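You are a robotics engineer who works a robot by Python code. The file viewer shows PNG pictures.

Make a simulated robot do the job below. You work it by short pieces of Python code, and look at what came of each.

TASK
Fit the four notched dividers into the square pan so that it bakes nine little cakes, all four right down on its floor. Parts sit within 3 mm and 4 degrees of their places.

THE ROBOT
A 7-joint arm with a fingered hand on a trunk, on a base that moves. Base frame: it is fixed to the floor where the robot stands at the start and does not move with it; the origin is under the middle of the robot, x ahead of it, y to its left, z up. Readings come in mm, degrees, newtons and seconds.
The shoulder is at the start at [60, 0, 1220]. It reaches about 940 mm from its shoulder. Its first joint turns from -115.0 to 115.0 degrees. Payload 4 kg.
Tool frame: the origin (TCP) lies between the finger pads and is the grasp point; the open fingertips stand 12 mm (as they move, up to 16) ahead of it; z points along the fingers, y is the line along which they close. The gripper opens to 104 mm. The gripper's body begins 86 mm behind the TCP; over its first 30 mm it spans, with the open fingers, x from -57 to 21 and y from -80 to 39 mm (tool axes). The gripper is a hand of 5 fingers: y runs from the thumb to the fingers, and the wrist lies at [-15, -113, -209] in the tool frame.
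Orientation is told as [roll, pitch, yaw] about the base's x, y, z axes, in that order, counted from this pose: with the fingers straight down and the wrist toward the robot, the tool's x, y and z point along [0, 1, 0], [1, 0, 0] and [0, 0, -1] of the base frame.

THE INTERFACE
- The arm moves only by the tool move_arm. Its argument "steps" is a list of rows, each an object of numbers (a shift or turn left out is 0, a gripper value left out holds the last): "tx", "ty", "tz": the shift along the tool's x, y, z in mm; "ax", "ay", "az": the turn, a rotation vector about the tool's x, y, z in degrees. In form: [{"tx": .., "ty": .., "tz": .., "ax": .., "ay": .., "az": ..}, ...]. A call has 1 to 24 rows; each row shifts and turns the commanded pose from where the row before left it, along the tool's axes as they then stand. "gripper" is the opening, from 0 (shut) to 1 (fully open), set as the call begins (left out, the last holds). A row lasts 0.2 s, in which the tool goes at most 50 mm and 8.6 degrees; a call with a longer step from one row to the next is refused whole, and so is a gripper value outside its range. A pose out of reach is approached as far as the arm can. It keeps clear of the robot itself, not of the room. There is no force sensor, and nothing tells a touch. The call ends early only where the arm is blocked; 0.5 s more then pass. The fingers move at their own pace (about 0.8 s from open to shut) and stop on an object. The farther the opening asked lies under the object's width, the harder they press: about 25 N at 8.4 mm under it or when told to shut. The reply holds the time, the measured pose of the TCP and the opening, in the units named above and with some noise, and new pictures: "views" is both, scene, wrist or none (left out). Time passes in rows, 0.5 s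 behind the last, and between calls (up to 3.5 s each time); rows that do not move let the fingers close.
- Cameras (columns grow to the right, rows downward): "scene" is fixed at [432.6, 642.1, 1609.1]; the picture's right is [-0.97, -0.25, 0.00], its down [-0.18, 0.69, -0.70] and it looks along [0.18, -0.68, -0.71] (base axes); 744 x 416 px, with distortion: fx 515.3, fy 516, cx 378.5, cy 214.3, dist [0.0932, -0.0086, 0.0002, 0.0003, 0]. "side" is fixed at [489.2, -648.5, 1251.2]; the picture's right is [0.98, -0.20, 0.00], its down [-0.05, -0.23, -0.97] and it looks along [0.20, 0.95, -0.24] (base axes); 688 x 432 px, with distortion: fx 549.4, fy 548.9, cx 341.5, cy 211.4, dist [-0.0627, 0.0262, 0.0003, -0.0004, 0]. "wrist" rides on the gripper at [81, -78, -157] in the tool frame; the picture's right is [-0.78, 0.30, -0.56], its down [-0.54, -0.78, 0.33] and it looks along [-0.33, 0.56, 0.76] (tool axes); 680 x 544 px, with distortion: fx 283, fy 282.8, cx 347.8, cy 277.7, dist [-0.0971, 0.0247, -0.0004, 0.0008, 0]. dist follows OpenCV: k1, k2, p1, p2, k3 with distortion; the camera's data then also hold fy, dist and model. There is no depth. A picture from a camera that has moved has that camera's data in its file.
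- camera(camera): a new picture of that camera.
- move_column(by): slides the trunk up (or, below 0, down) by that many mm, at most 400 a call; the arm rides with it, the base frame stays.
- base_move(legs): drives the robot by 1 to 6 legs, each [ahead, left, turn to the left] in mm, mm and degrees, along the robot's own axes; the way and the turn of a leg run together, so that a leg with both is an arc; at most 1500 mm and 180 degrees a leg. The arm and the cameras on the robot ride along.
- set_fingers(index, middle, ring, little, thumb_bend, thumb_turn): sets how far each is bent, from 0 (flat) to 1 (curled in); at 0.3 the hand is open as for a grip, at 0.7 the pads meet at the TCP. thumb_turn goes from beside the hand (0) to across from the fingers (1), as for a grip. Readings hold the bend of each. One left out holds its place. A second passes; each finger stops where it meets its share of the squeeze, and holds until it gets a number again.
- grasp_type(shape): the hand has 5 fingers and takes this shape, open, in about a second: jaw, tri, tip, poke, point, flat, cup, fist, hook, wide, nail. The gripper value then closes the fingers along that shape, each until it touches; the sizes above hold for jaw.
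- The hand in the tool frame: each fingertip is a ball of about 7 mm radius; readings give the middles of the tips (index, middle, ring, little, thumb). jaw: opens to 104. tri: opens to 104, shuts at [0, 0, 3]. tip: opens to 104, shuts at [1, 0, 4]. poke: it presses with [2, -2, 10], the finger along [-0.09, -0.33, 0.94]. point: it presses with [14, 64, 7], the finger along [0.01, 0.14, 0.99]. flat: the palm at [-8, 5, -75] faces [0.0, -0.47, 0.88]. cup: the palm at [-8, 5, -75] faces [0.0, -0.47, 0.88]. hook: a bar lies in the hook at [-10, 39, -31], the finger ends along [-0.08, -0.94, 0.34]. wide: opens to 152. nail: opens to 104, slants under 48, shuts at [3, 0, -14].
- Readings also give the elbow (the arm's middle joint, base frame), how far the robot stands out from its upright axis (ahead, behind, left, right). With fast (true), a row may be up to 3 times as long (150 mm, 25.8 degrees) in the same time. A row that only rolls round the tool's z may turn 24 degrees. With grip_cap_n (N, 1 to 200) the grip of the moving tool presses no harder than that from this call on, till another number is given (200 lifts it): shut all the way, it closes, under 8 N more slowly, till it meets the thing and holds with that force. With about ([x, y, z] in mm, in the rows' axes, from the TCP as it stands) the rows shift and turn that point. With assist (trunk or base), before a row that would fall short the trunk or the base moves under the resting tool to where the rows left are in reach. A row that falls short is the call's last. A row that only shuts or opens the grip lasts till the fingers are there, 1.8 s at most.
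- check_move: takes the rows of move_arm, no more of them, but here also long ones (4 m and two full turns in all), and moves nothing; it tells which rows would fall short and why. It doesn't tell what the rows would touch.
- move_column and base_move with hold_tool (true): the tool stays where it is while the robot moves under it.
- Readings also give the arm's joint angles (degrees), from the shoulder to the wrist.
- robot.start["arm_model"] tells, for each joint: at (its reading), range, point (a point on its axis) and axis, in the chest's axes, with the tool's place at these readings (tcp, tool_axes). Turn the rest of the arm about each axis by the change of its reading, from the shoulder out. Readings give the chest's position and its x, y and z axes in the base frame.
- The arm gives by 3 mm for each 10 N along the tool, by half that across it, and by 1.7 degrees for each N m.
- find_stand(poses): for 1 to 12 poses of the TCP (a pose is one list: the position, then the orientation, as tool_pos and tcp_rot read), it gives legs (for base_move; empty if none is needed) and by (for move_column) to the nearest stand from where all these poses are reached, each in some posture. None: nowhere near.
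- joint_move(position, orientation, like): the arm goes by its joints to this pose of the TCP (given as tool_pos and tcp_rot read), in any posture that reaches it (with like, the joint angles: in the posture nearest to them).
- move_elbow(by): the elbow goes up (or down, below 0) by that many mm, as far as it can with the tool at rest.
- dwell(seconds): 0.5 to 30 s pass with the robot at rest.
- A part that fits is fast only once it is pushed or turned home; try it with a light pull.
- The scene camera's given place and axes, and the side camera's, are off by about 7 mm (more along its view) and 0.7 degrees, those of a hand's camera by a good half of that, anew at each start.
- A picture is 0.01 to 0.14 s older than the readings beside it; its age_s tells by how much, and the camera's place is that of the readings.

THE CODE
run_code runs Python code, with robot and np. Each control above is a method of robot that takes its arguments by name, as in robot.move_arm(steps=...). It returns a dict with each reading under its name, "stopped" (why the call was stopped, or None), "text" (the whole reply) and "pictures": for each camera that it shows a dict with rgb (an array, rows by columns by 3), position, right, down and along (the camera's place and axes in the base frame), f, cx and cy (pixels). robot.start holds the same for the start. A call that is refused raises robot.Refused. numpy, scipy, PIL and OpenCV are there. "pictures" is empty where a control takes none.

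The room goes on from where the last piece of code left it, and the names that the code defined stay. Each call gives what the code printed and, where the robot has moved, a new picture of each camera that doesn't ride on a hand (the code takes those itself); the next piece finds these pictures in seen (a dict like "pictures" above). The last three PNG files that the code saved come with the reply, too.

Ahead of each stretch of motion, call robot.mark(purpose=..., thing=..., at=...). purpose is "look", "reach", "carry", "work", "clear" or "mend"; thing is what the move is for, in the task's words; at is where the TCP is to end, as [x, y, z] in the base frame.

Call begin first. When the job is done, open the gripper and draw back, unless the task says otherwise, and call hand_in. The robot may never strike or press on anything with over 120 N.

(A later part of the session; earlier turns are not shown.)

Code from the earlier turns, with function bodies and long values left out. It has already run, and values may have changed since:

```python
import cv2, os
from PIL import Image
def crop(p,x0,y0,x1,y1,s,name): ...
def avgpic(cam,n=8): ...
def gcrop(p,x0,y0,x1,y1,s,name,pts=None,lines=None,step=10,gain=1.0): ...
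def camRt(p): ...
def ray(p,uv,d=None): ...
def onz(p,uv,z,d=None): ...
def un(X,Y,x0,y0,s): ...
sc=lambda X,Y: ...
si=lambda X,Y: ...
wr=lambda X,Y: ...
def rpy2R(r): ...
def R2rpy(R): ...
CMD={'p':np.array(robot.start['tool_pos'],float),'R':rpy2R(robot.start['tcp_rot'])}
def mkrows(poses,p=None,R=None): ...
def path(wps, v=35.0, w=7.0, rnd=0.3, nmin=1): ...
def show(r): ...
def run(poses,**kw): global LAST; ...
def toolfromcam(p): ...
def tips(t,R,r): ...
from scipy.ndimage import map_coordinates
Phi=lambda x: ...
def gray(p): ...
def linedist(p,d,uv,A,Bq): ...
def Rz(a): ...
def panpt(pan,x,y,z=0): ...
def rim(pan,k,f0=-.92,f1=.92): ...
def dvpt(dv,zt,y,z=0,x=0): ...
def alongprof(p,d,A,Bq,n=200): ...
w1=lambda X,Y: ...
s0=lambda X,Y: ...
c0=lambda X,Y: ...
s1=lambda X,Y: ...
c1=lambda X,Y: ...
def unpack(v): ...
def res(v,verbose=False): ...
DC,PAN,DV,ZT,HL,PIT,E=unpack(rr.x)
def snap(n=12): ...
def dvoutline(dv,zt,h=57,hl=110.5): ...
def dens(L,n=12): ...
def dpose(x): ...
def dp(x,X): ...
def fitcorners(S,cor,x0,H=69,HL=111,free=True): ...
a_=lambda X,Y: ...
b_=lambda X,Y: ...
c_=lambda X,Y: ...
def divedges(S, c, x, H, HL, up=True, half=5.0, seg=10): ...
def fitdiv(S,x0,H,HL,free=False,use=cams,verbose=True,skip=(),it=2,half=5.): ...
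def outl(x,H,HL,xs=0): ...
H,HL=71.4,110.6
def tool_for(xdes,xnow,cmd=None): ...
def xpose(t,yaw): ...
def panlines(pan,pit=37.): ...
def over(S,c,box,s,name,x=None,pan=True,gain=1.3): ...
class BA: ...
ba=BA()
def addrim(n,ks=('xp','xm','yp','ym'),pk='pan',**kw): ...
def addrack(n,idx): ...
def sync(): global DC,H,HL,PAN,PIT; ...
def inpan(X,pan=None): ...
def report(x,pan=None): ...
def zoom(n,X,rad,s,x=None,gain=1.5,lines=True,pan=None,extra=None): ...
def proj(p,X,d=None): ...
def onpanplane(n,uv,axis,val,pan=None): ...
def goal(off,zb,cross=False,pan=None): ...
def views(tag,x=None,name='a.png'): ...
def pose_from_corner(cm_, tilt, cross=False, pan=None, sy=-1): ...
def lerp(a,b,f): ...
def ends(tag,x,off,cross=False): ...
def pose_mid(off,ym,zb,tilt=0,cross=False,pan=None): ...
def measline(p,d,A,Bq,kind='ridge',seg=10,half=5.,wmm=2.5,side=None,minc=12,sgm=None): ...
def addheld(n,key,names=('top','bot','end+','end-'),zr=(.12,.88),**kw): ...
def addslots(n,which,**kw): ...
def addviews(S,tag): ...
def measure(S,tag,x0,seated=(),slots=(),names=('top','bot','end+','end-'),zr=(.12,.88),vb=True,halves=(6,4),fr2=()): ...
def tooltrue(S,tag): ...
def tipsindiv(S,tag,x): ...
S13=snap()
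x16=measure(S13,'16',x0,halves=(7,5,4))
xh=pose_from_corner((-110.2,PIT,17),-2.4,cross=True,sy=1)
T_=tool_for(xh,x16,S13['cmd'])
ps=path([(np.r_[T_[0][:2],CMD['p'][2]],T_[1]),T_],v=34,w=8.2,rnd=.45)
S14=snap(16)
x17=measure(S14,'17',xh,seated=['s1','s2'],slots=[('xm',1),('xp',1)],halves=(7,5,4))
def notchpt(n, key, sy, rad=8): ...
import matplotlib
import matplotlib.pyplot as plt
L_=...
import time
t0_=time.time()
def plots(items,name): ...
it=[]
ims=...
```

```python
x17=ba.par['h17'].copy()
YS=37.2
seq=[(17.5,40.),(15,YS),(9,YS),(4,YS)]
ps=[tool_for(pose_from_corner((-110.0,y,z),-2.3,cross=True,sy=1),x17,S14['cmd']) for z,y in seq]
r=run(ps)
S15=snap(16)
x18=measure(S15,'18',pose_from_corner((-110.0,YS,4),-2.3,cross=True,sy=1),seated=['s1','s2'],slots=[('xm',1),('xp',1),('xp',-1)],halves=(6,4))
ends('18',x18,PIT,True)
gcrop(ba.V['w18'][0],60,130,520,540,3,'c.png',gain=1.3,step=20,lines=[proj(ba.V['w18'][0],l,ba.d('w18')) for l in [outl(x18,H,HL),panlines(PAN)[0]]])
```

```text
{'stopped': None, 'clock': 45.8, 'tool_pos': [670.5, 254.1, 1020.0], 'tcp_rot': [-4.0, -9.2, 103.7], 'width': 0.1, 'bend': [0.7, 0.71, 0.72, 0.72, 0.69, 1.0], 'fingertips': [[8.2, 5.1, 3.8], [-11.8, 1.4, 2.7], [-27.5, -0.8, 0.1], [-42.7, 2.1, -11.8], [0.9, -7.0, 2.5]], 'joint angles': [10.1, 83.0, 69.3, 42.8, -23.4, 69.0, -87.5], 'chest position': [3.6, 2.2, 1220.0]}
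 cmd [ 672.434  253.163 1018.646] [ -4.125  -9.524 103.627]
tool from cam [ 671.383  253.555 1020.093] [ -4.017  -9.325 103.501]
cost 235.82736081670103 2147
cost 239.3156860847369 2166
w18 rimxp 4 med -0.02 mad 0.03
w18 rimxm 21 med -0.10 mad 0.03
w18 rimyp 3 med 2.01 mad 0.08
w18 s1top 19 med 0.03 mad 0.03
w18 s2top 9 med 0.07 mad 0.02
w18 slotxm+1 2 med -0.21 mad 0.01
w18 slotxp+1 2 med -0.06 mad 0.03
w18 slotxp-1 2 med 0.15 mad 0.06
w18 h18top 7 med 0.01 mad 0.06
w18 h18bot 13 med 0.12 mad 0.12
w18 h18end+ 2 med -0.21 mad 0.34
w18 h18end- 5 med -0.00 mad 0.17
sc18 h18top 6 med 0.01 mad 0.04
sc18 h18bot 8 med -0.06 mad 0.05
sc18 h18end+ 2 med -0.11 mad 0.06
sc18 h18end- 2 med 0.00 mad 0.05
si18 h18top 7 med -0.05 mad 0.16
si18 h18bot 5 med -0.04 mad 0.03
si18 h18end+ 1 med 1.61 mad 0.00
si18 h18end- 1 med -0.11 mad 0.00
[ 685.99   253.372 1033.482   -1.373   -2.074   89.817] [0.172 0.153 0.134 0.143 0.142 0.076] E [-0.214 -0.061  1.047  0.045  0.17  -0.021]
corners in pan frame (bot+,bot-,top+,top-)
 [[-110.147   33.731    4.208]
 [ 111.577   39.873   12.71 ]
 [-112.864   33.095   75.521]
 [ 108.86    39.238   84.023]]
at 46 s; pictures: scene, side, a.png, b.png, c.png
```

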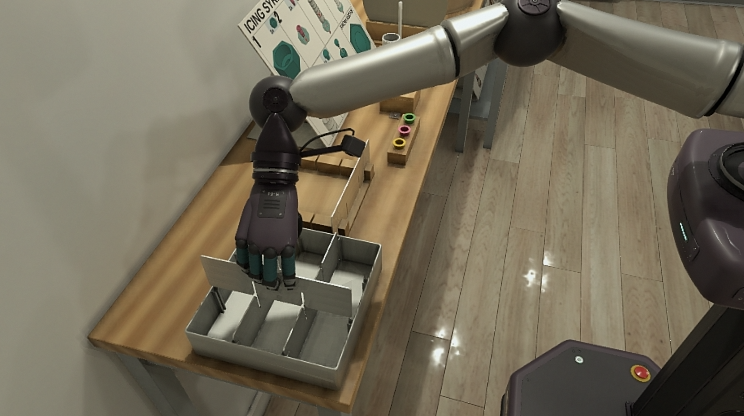

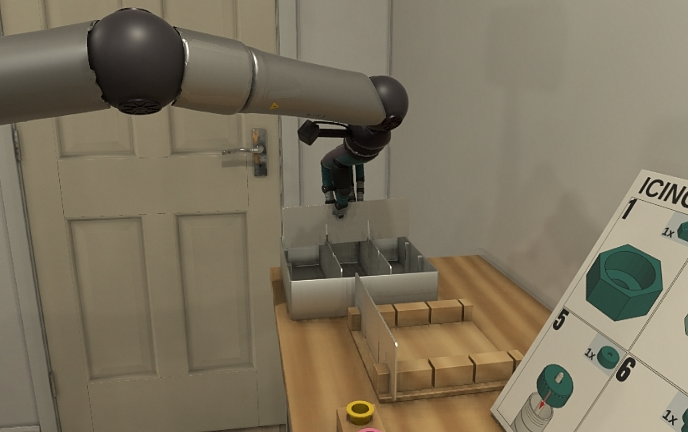

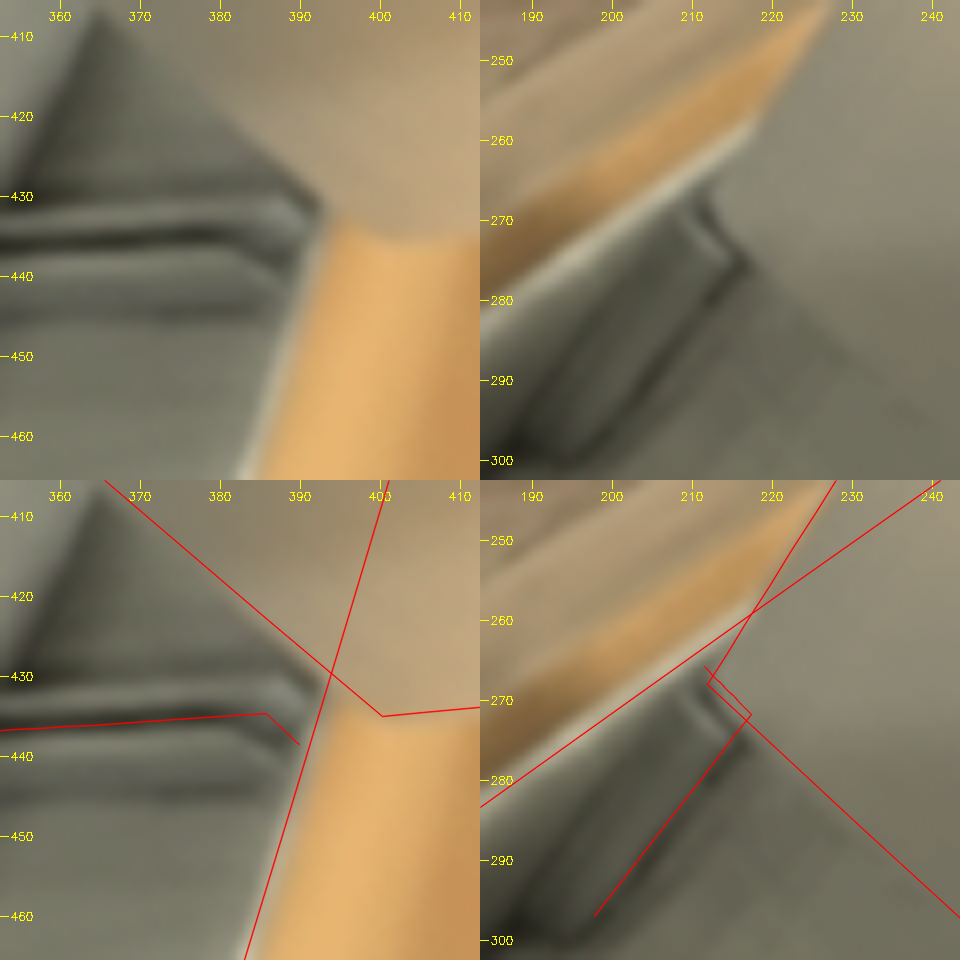

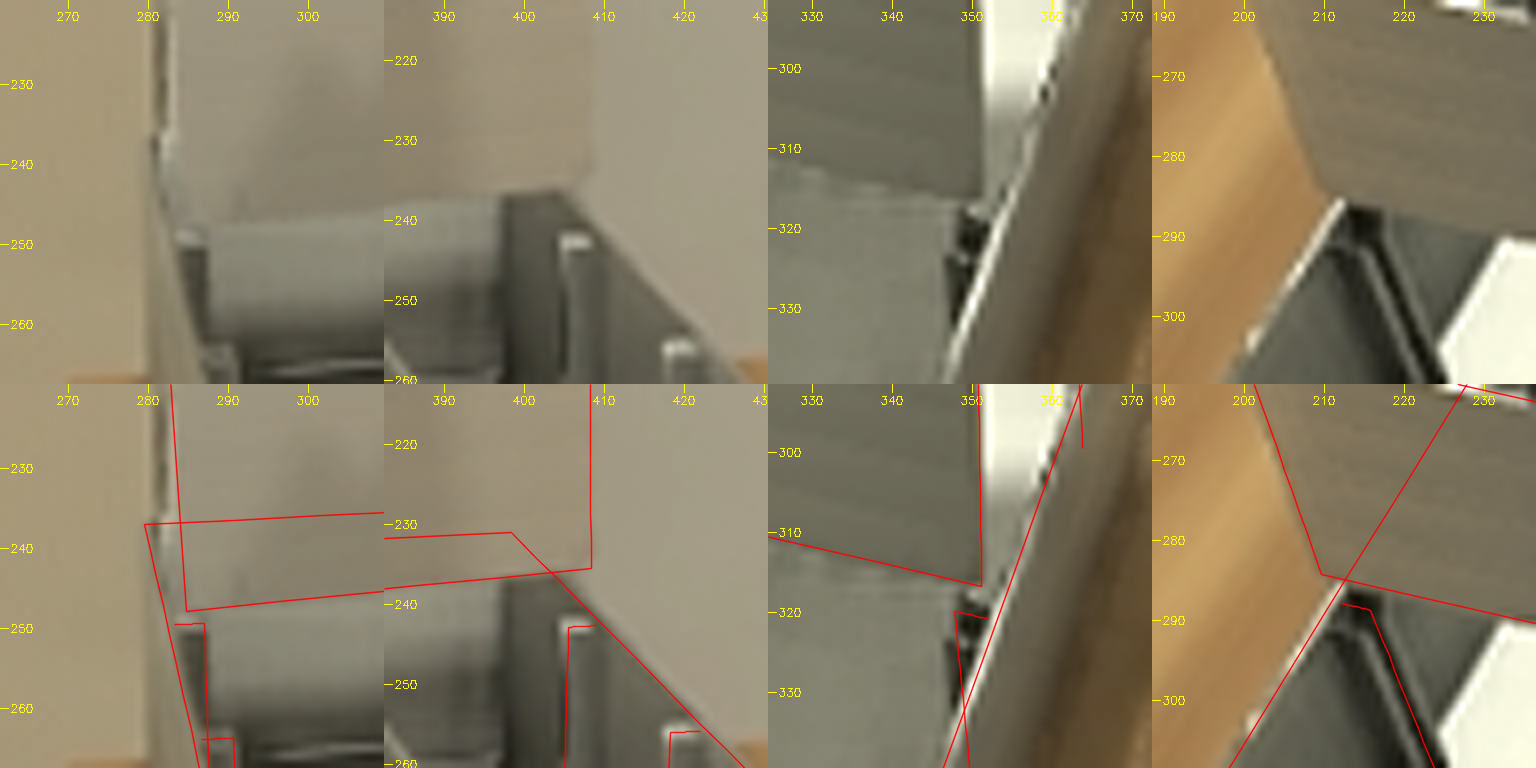

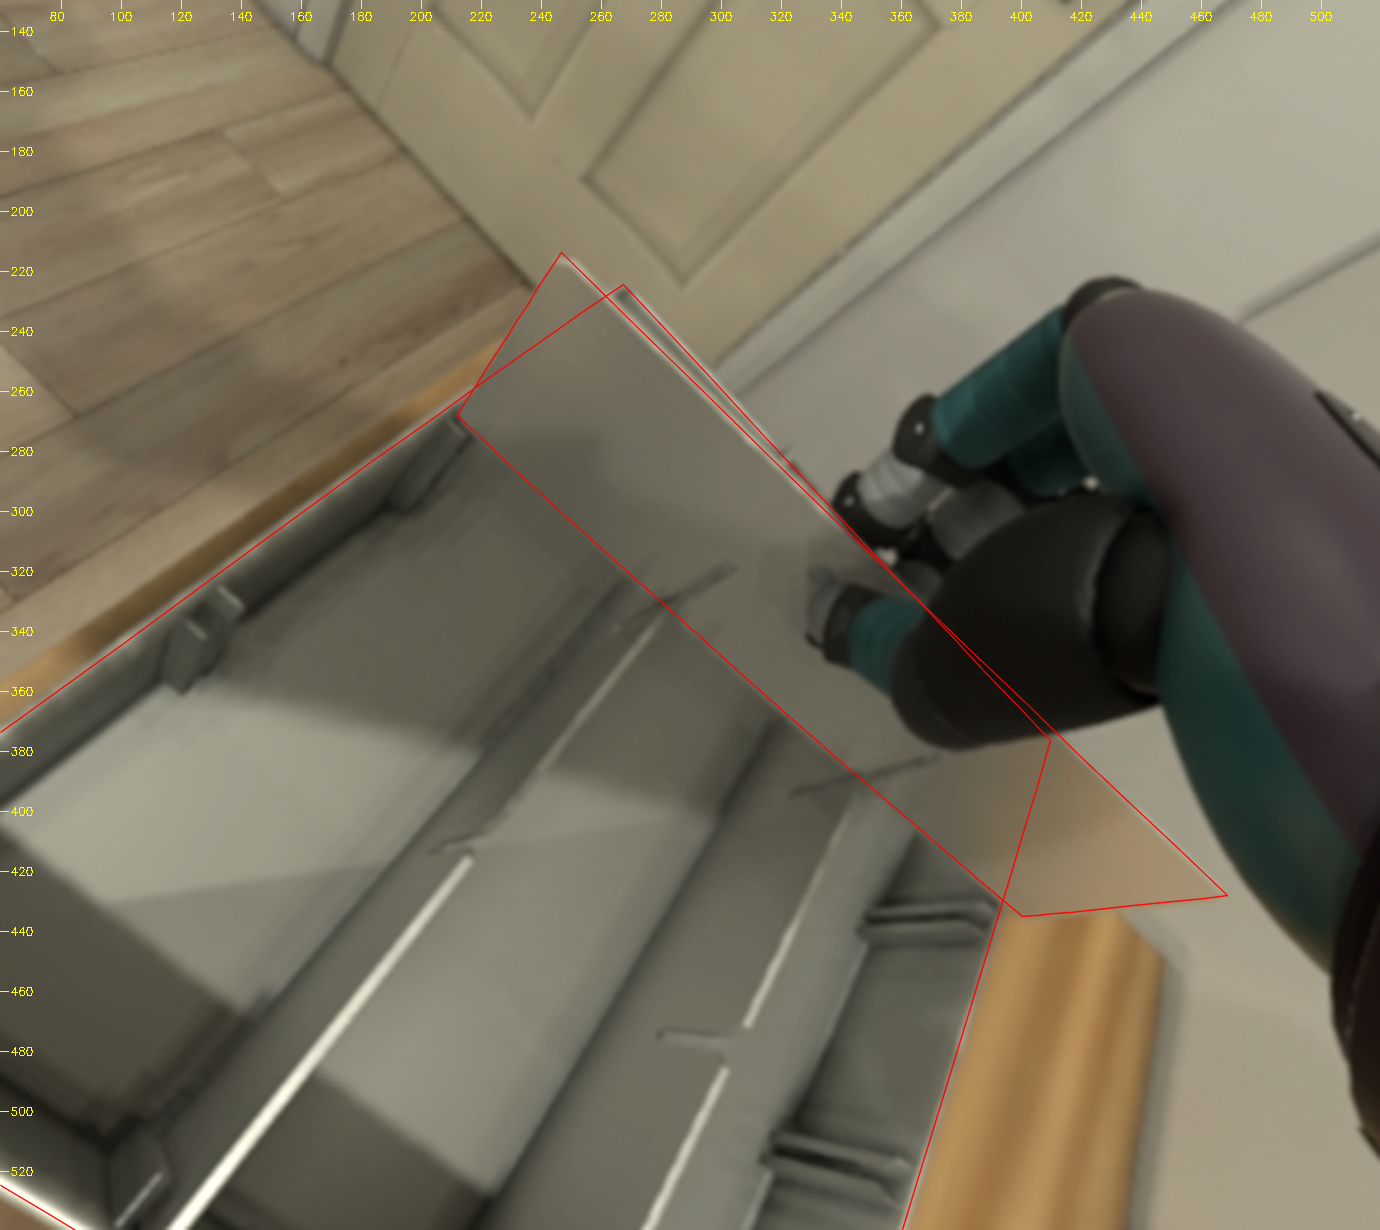

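```python
YS=37.4
seq=[(3.8,-2.3),(1.5,-2.5),(-3,-2.7),(-7,-2.8)]
ps=[tool_for(pose_from_corner((-110.0,YS,z),t,cross=True,sy=1),x18,S15['cmd']) for z,t in seq]
r=run(ps)
S16=snap(16)
x19=measure(S16,'19',pose_from_corner((-110.0,YS,-7),-2.8,cross=True,sy=1),seated=['s1','s2'],slots=[('xp',1),('xp',-1)],halves=(6,4),zr=(.1,.8))
ends('19',x19,PIT,True)
```

```text
{'stopped': None, 'clock': 47.1, 'tool_pos': [668.8, 255.7, 1008.5], 'tcp_rot': [-4.4, -8.7, 101.9], 'width': 0.1, 'bend': [0.7, 0.71, 0.72, 0.72, 0.69, 1.0], 'fingertips': [[8.2, 5.1, 3.8], [-11.8, 1.4, 2.7], [-27.5, -0.8, 0.1], [-42.7, 2.1, -11.8], [0.9, -7.0, 2.5]], 'joint angles': [11.0, 83.1, 68.5, 45.5, -23.8, 65.5, -86.3], 'chest position': [3.5, 2.2, 1220.0]}
 cmd [ 671.994  254.674 1008.438] [ -4.611  -8.943 102.099]
tool from cam [ 670.696  254.593 1009.479] [ -4.389  -8.81  101.824]
cost 256.2014691594925 2305
cost 255.70052298955716 2308
w19 rimxp 4 med 0.05 mad 0.05
w19 rimxm 21 med -0.05 mad 0.05
w19 rimyp 5 med -0.01 mad 0.04
w19 s1top 21 med 0.09 mad 0.03
w19 s2top 12 med -0.04 mad 0.03
w19 slotxp+1 2 med -0.13 mad 0.01
w19 slotxp-1 2 med 0.09 mad 0.04
w19 h19top 13 med 0.00 mad 0.08
w19 h19bot 12 med 0.03 mad 0.13
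w19 h19end+ 4 med -0.08 mad 0.27
w19 h19end- 4 med 0.05 mad 0.19
sc19 h19top 7 med 0.08 mad 0.04
sc19 h19bot 8 med -0.06 mad 0.06
sc19 h19end+ 1 med -0.15 mad 0.00
sc19 h19end- 2 med -0.05 mad 0.03
si19 h19top 6 med 0.13 mad 0.14
si19 h19bot 4 med 0.11 mad 0.10
si19 h19end- 2 med -0.01 mad 0.06
[ 684.931  254.153 1022.517   -1.604   -2.298   88.304] [0.175 0.154 0.136 0.145 0.145 0.076] E [-0.372 -0.58   1.658 -0.019  0.012  0.014]
corners in pan frame (bot+,bot-,top+,top-)
 [[-110.869   37.37    -7.308]
 [ 110.893   37.662    2.326]
 [-113.966   36.768   63.99 ]
 [ 107.796   37.06    73.624]]
at 47 s; pictures: scene, side, a.png, b.png
```

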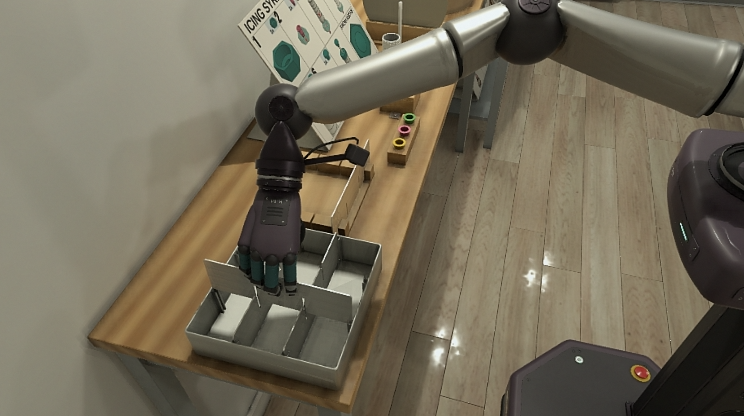

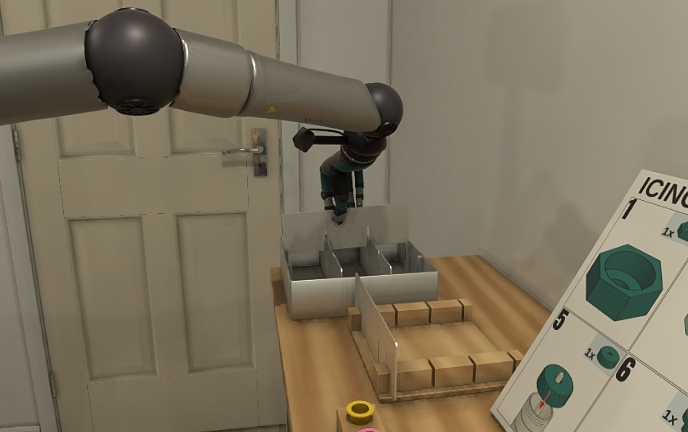

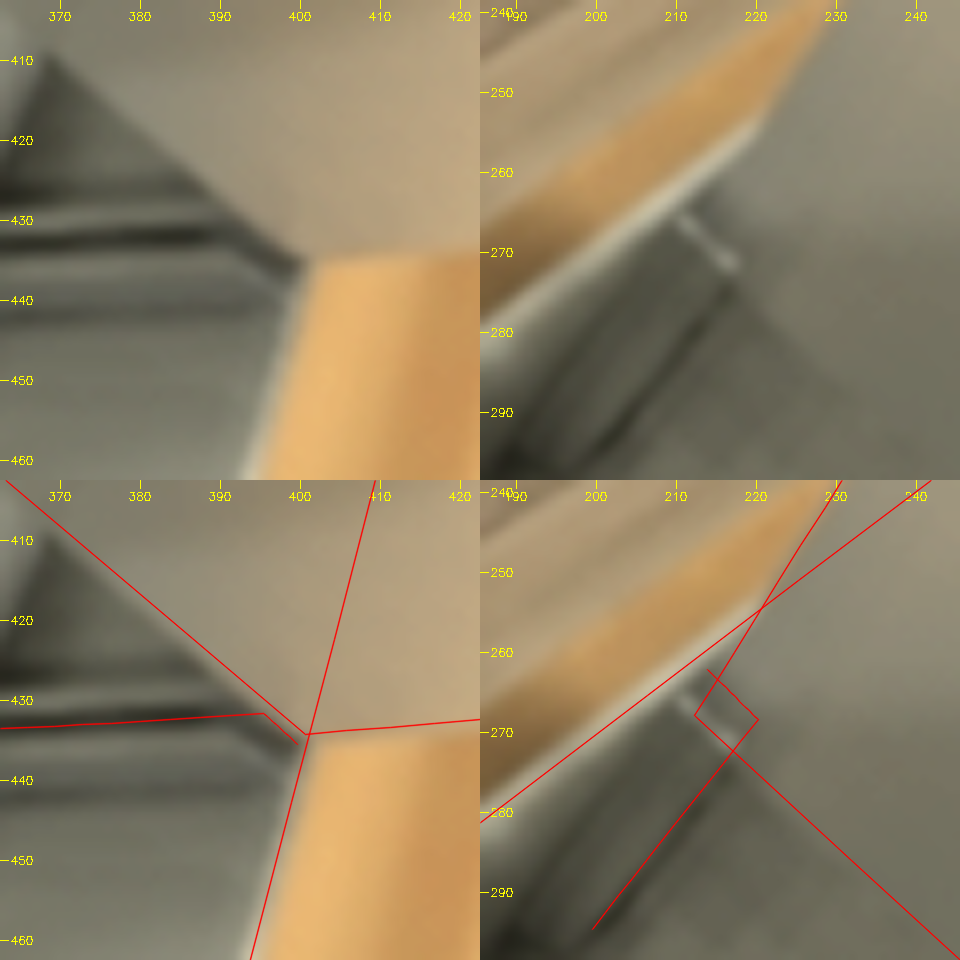

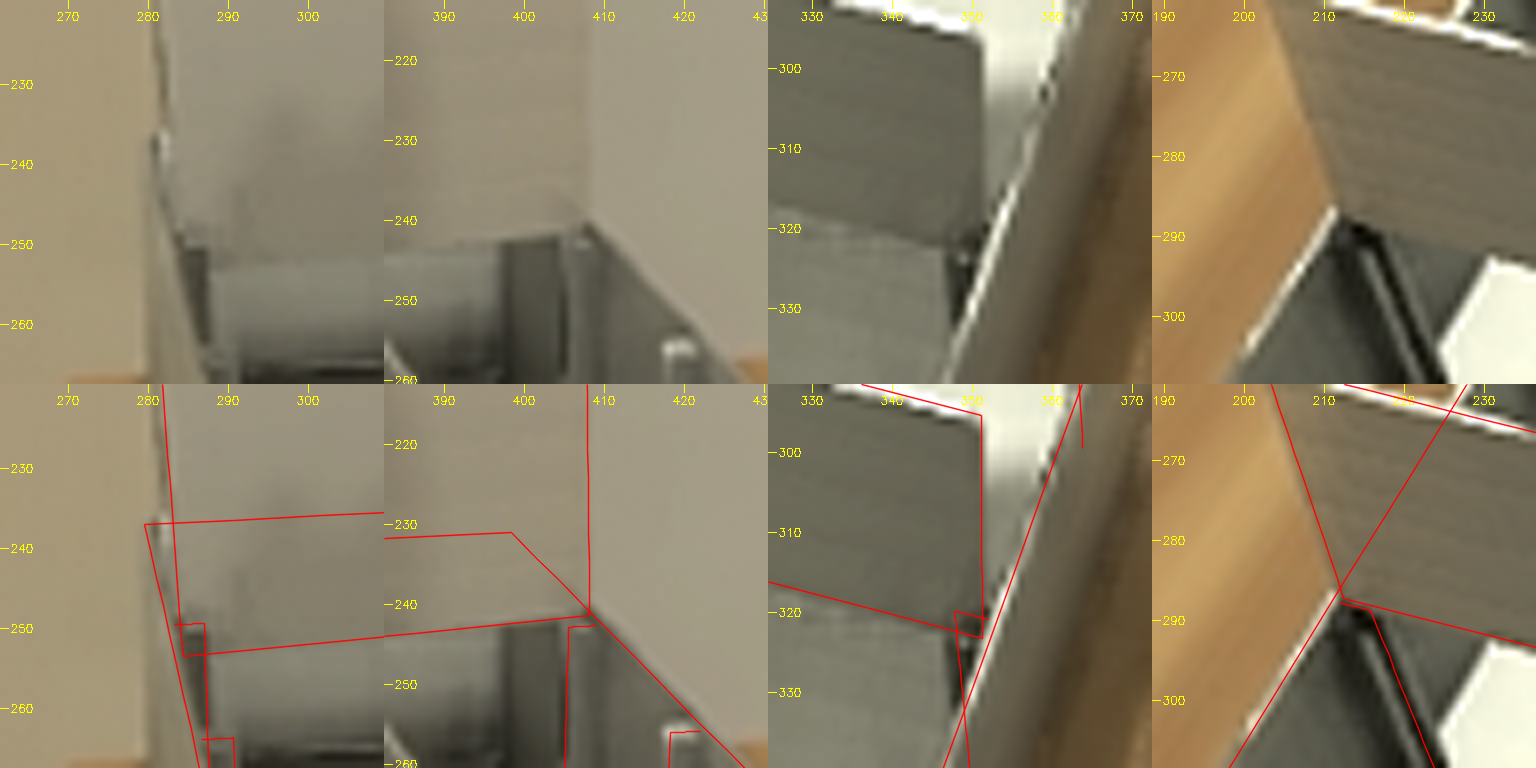

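```python
seq=[(-111.2,-8,-1.6),(-111.2,-9.5,-.7),(-111.0,-13,0),(-110.7,-19,0)]
ps=[tool_for(pose_from_corner((x_,YS,z),t,cross=True,sy=1),x19,S16['cmd']) for x_,z,t in seq]
r=run(ps)
S17=snap(16)
x20=measure(S17,'20',pose_mid(YS,-.3,-19,0,True),seated=['s1','s2'],slots=[('xp',-1)],halves=(6,4),zr=(.1,.65))
gcrop(ba.V['w20'][0],140,180,520,500,3,'a.png',gain=1.4,step=20,lines=[proj(ba.V['w20'][0],l,ba.d('w20')) for l in [outl(x20,H,HL),panlines(PAN)[0]]])
gcrop(S17['side'],270,180,450,300,7,'b.png',gain=1.3,step=20)
gcrop(S17['scene'],185,240,385,380,6,'c.png',gain=1.2,step=20)
```

```text
{'stopped': None, 'clock': 48.4, 'tool_pos': [672.6, 256.4, 991.7], 'tcp_rot': [-2.3, -9.2, 101.6], 'width': 0.1, 'bend': [0.7, 0.71, 0.72, 0.72, 0.69, 1.0], 'fingertips': [[8.2, 5.1, 3.8], [-11.8, 1.4, 2.7], [-27.5, -0.8, 0.1], [-42.7, 2.1, -11.8], [0.9, -7.0, 2.5]], 'joint angles': [8.8, 85.5, 68.0, 40.5, -23.2, 68.3, -87.1], 'chest position': [3.5, 2.2, 1220.0]}
 cmd [674.776 254.978 992.573] [ -2.049  -9.061 101.612]
tool from cam [673.747 255.792 992.158] [ -2.09   -9.171 101.421]
cost 283.2505921688845 2438
cost 282.10281597067905 2445
w20 rimxp 5 med 0.01 mad 0.01
w20 rimxm 22 med -0.06 mad 0.05
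w20 rimyp 7 med 0.01 mad 0.07
w20 s1top 22 med 0.13 mad 0.03
w20 s2top 12 med -0.03 mad 0.02
w20 slotxp-1 3 med 0.08 mad 0.09
w20 h20top 14 med 0.01 mad 0.06
w20 h20bot 7 med 0.05 mad 0.12
w20 h20end+ 2 med 0.41 mad 1.13
w20 h20end- 3 med -0.07 mad 0.05
sc20 h20top 5 med 0.02 mad 0.09
sc20 h20bot 7 med -0.11 mad 0.04
sc20 h20end+ 1 med 0.06 mad 0.00
sc20 h20end- 1 med 0.12 mad 0.00
si20 h20top 3 med 0.00 mad 0.04
si20 h20bot 6 med -0.05 mad 0.26
si20 h20end+ 3 med 1.12 mad 0.08
si20 h20end- 2 med 0.13 mad 0.08
[ 688.615  254.513 1005.457    0.121   -0.685   88.471] [0.248 0.147 0.134 0.153 0.149 0.079] E [-0.299 -0.229  0.446 -0.031  0.119 -0.122]
corners in pan frame (bot+,bot-,top+,top-)
 [[-109.957   37.578  -20.302]
 [ 112.008   38.496  -18.931]
 [-110.395   36.929   51.061]
 [ 111.57    37.847   52.432]]
at 48 s; pictures: scene, side, a.png, b.png, c.png
```

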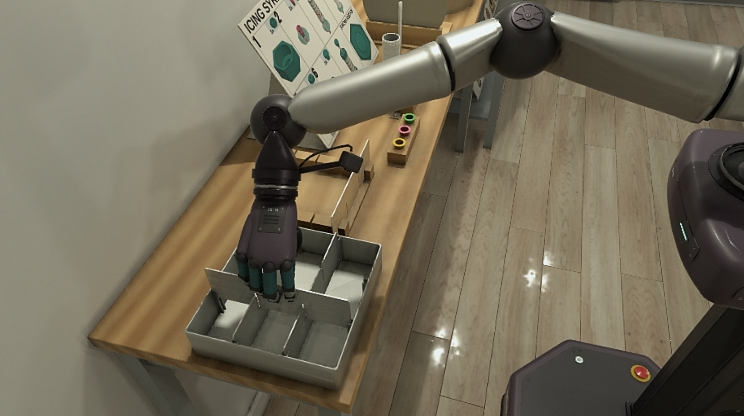

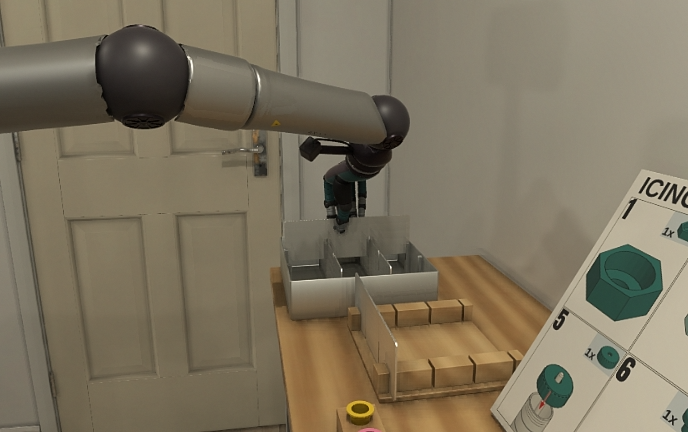

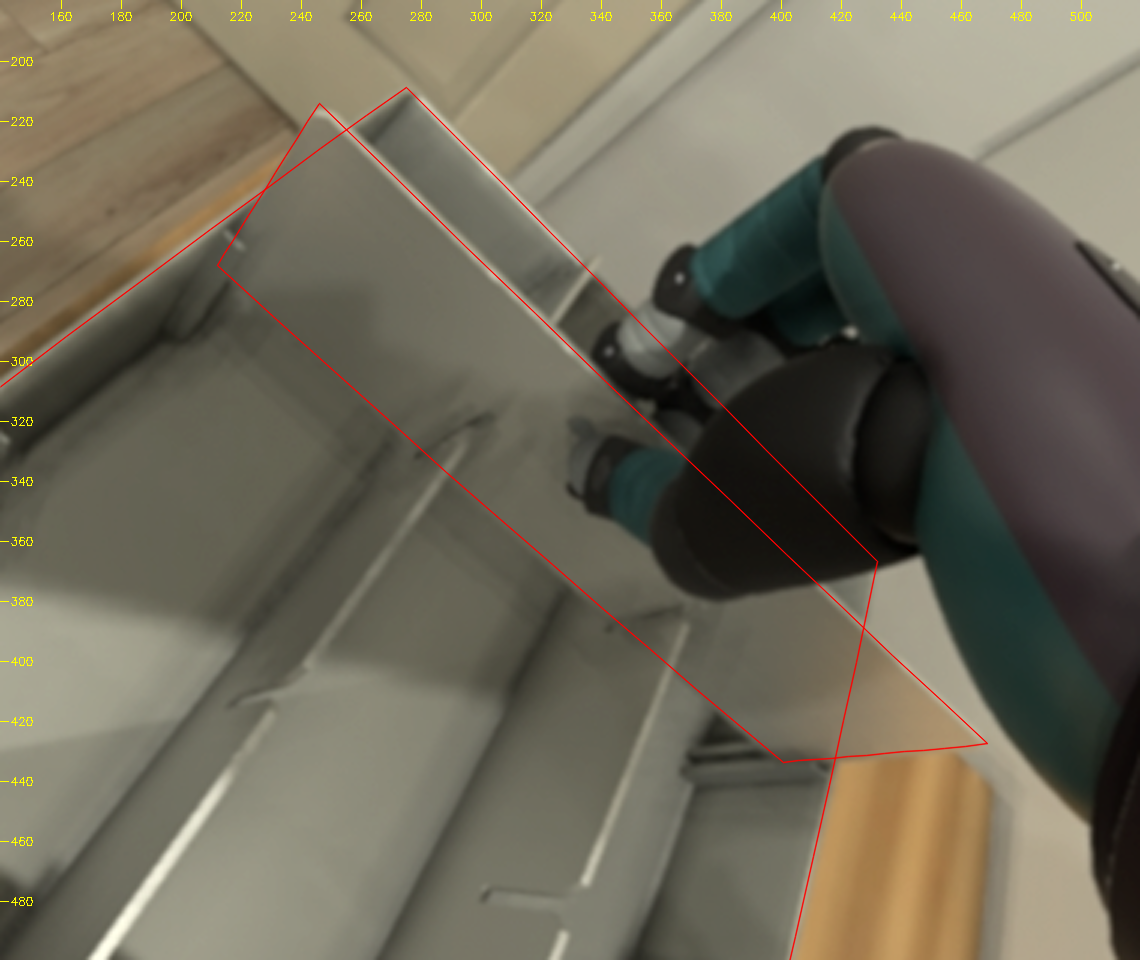

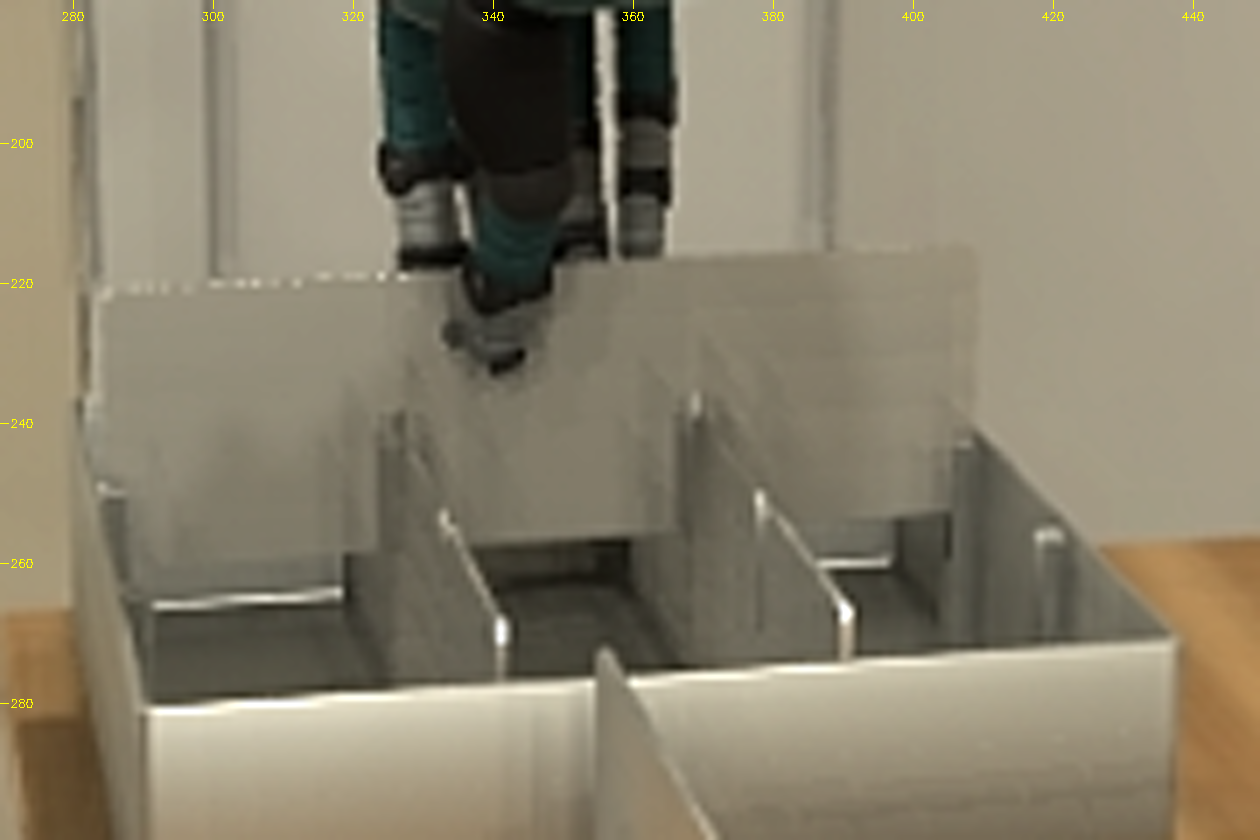

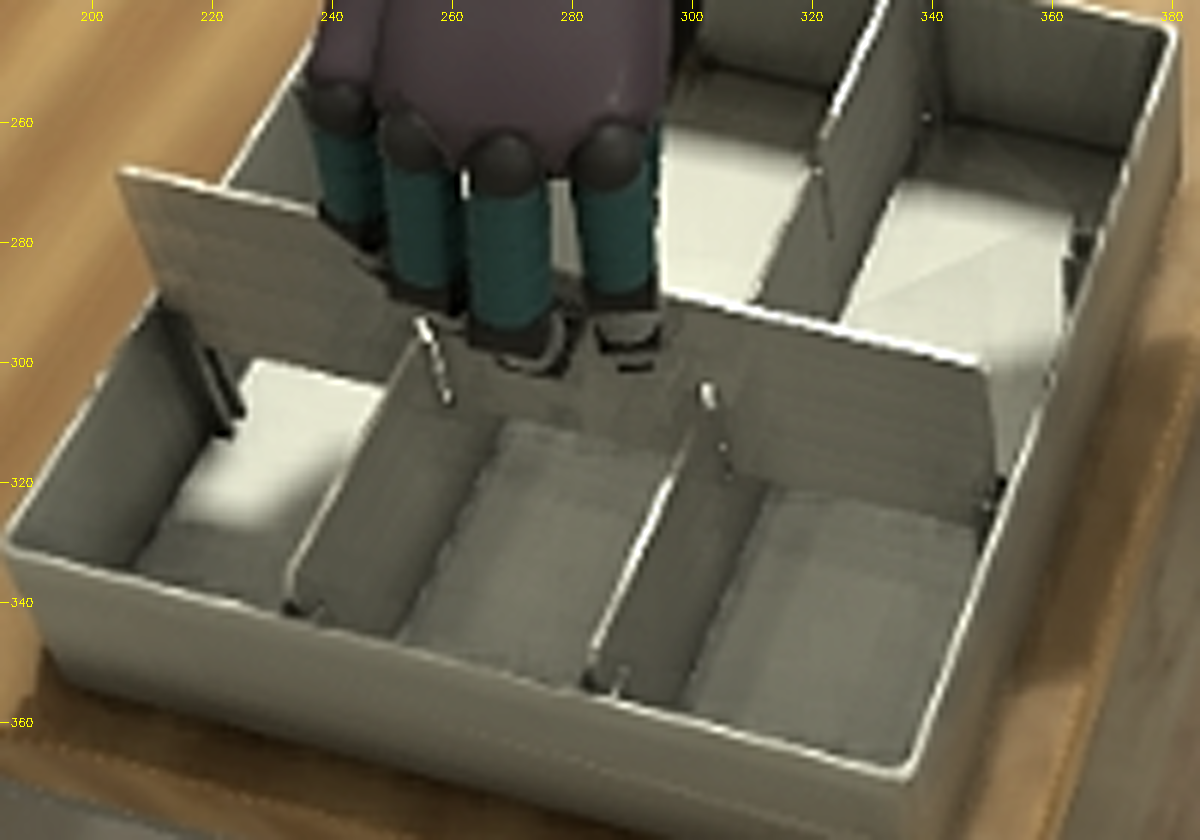

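```python
xn=x20.copy()
ps=[tool_for(pose_mid(37.3,-.3,z,0,True),xn,S17['cmd']) for z in(-21,-24,-28,-33,-39)]
r=run(ps)
S18=snap(12)
x21=measure(S18,'21',pose_mid(YS,-.3,-39,0,True),seated=['s1','s2'],slots=[('xp',-1)],halves=(6,4),zr=(.08,.42))
gcrop(ba.V['w21'][0],140,180,520,500,3,'a.png',gain=1.4,step=20,lines=[proj(ba.V['w21'][0],l,ba.d('w21')) for l in [outl(x21,H,HL),panlines(PAN)[0]]])
gcrop(S18['side'],270,180,450,300,7,'b.png',gain=1.3,step=20)
gcrop(S18['scene'],185,240,385,380,6,'c.png',gain=1.2,step=20)
```

```text
{'stopped': None, 'clock': 49.9, 'tool_pos': [672.7, 255.1, 973.2], 'tcp_rot': [-1.8, -8.6, 101.6], 'width': 0.1, 'bend': [0.7, 0.71, 0.72, 0.72, 0.69, 1.0], 'fingertips': [[6.0, 5.5, 4.6], [-10.0, 2.0, 3.9], [-27.5, -0.8, 0.1], [-42.7, 2.1, -11.8], [0.1, -6.2, 1.6]], 'joint angles': [8.0, 87.1, 67.1, 39.2, -23.4, 68.1, -87.9], 'chest position': [3.5, 2.3, 1220.0]}
 cmd [674.406 254.843 973.28 ] [ -1.581  -8.635 101.302]
tool from cam [673.268 254.163 973.519] [ -1.721  -8.609 101.453]
cost 315.5574470172158 2580
cost 310.1680808309063 2586
w21 rimxp 8 med 0.22 mad 0.20
w21 rimxm 25 med -0.03 mad 0.07
w21 rimyp 7 med 0.03 mad 0.05
w21 s1top 19 med 0.15 mad 0.06
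w21 s2top 12 med -0.18 mad 0.02
w21 slotxp-1 3 med 0.16 mad 0.02
w21 h21top 16 med -0.02 mad 0.06
w21 h21bot 10 med 0.01 mad 0.03
w21 h21end+ 1 med 1.34 mad 0.00
w21 h21end- 2 med -0.15 mad 0.02
sc21 h21top 6 med 0.07 mad 0.05
sc21 h21bot 6 med -0.06 mad 0.08
sc21 h21end+ 1 med -0.25 mad 0.00
sc21 h21end- 1 med 0.39 mad 0.00
si21 h21top 5 med -0.03 mad 0.02
si21 h21bot 5 med 0.08 mad 0.05
si21 h21end+ 1 med 0.75 mad 0.00
si21 h21end- 1 med -0.37 mad 0.00
[688.502 253.848 986.292   0.513  -0.454  88.058] [0.482 0.153 0.142 0.137 0.149 0.092] E [ 0.371 -0.261  1.636  0.001  0.003  0.072]
corners in pan frame (bot+,bot-,top+,top-)
 [[-110.548   37.827  -38.689]
 [ 111.423   37.151  -38.875]
 [-110.49    37.057   32.675]
 [ 111.48    36.381   32.489]]
at 50 s; pictures: scene, side, a.png, b.png, c.png
```

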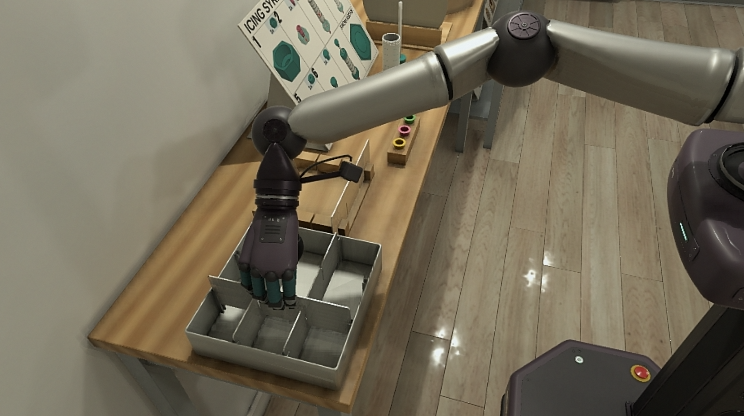

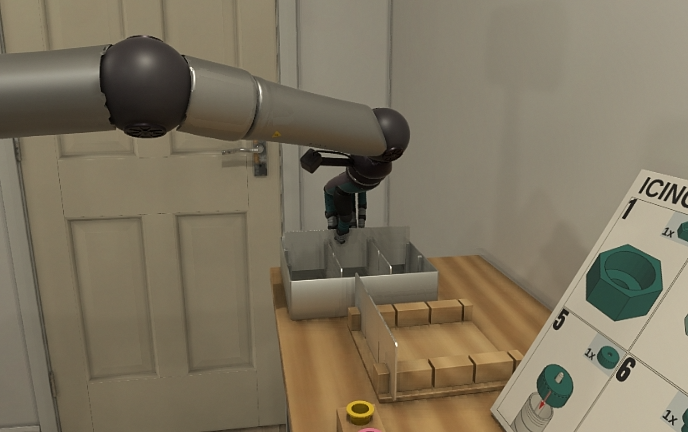

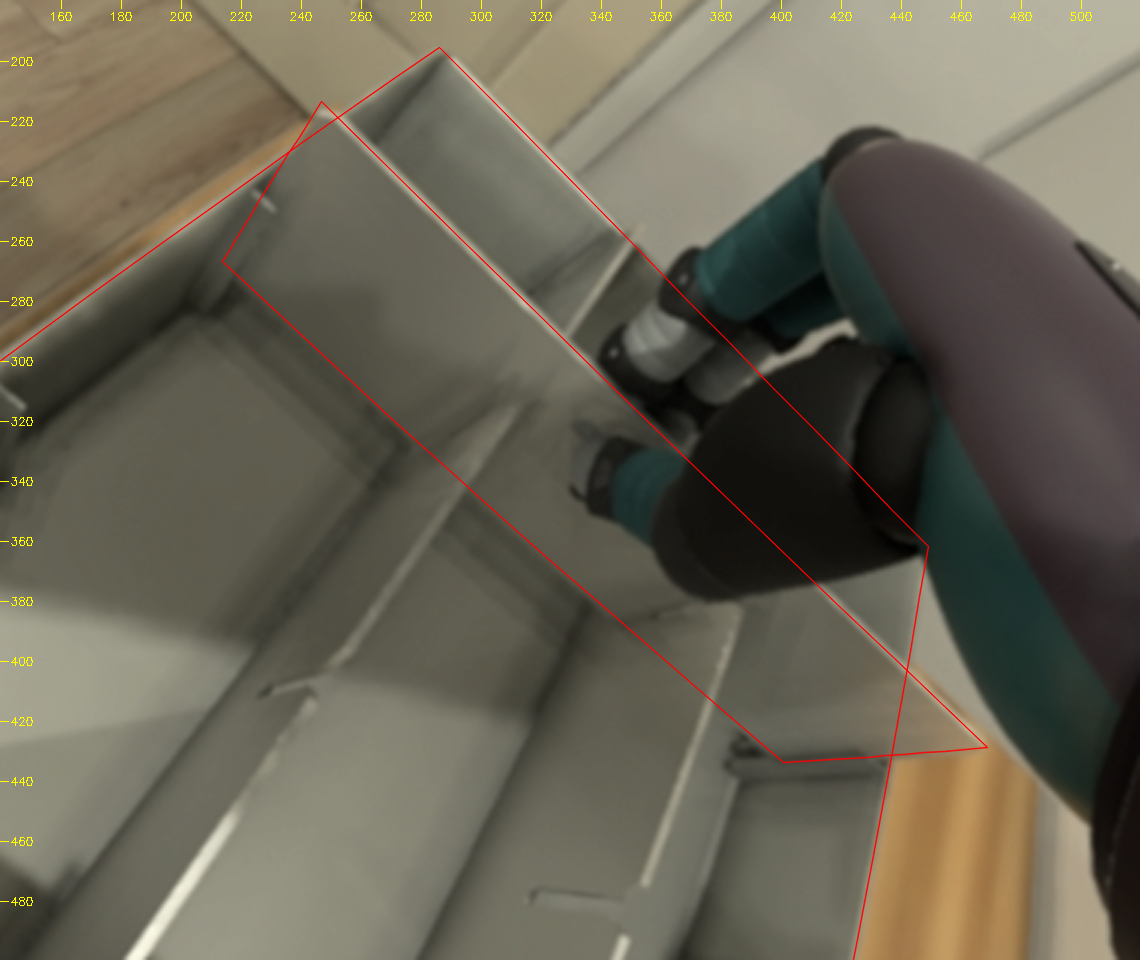

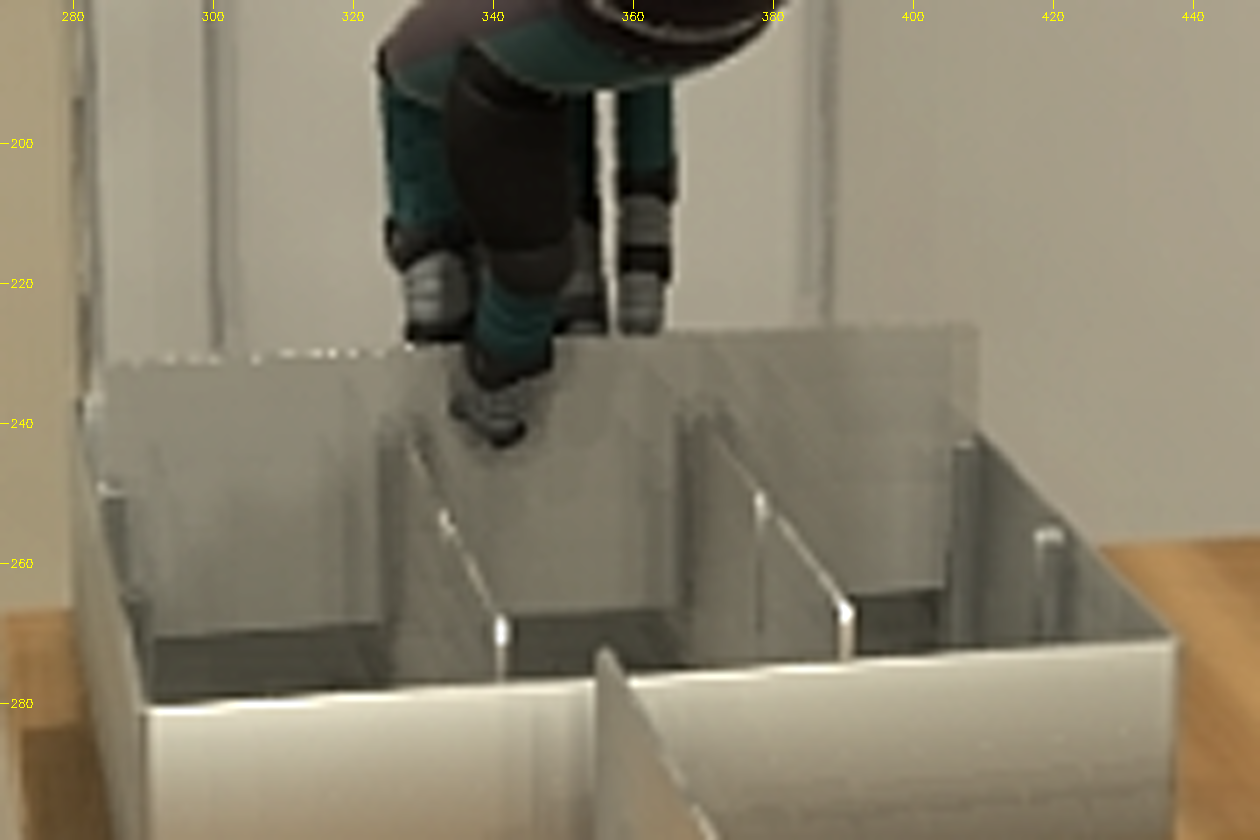

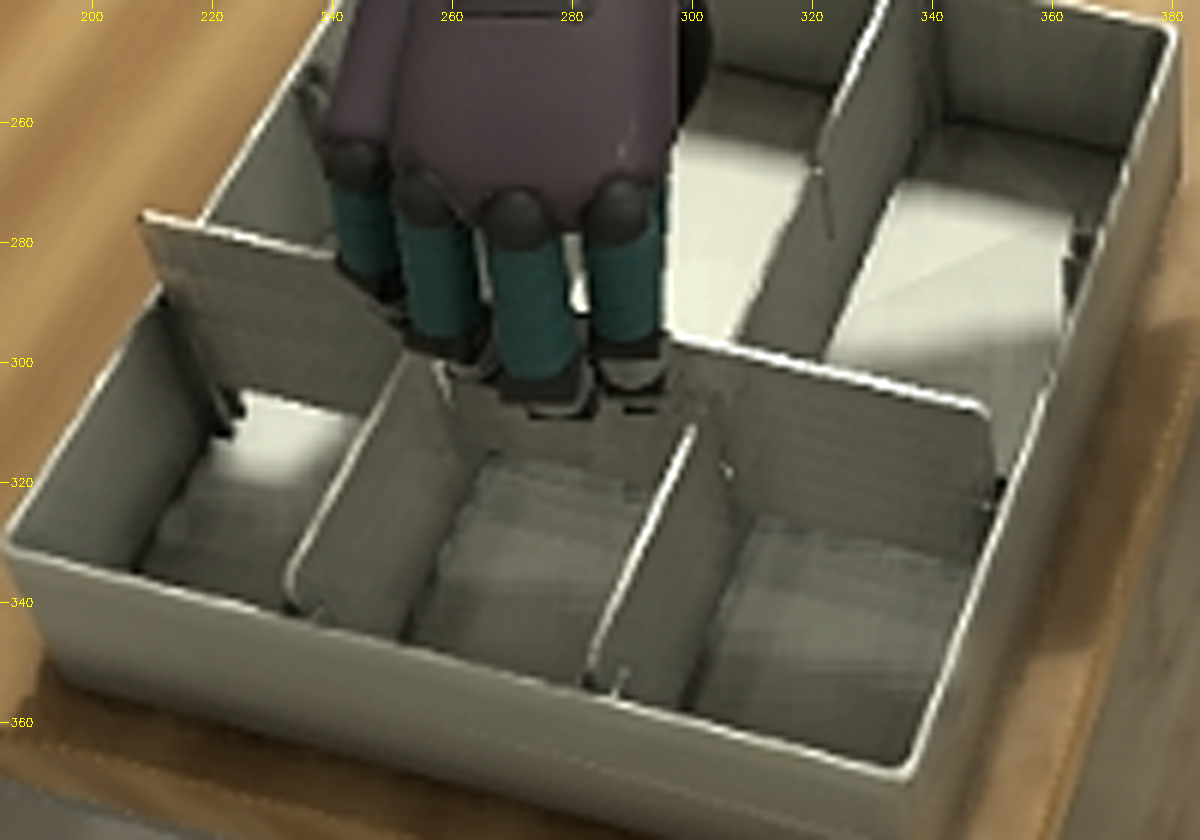

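```python
a=(CMD['p'].copy(),CMD['R'].copy())
ps=[(a[0]+[0,0.2*f,-21*f],a[1]) for f in(.15,.42,.7,.9,1)]
r=run(ps)
S19=snap(12)
x22=measure(S19,'22',pose_mid(YS,-.3,-58.5,0,True),seated=['s1','s2'],slots=[('xp',-1)],halves=(5,4),names=('top','bot'))
gcrop(ba.V['w22'][0],140,160,520,500,3,'a.png',gain=1.4,step=20,lines=[proj(ba.V['w22'][0],l,ba.d('w22')) for l in [panlines(PAN)[0]]])
gcrop(S19['side'],270,190,450,310,7,'b.png',gain=1.3,step=20)
gcrop(S19['scene'],185,240,385,380,6,'c.png',gain=1.2,step=20)
```

```text
{'stopped': None, 'clock': 51.3, 'tool_pos': [672.3, 255.4, 953.3], 'tcp_rot': [-1.8, -8.6, 101.6], 'width': 0.1, 'bend': [0.7, 0.71, 0.72, 0.72, 0.69, 1.0], 'fingertips': [[6.0, 5.5, 4.6], [-10.0, 2.0, 3.9], [-27.5, -0.8, 0.1], [-42.7, 2.1, -11.8], [0.1, -6.2, 1.6]], 'joint angles': [7.3, 89.1, 66.6, 37.9, -23.4, 67.5, -89.4], 'chest position': [3.3, 2.2, 1220.0]}
 cmd [674.406 255.043 952.28 ] [ -1.581  -8.635 101.302]
tool from cam [673.379 255.755 952.974] [ -1.519  -8.81  101.426]
cost 341.45892052499516 2709
cost 347.7037611517501 2726
w22 rimxp 16 med 0.22 mad 0.28
w22 rimxm 32 med -0.11 mad 0.08
w22 rimyp 7 med 0.03 mad 0.05
w22 s1top 13 med 0.40 mad 0.07
w22 s2top 15 med -0.59 mad 0.06
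w22 slotxp-1 4 med 0.13 mad 0.01
w22 h22top 15 med 0.01 mad 0.04
w22 h22bot 9 med 0.03 mad 0.22
sc22 h22top 6 med -0.00 mad 0.12
si22 h22top 3 med -0.08 mad 0.01
si22 h22bot 8 med 0.10 mad 0.06
[688.321 254.343 966.207   3.118  -3.285  87.804] [4.996 0.281 0.188 0.188 0.187 0.144] E [-0.058 -0.167  0.845 -0.153  0.096 -0.044]
corners in pan frame (bot+,bot-,top+,top-)
 [[-110.613   43.065  -58.746]
 [ 111.353   41.553  -58.631]
 [-110.684   37.964   12.44 ]
 [ 111.282   36.453   12.554]]
at 51 s; pictures: scene, side, a.png, b.png, c.png
```

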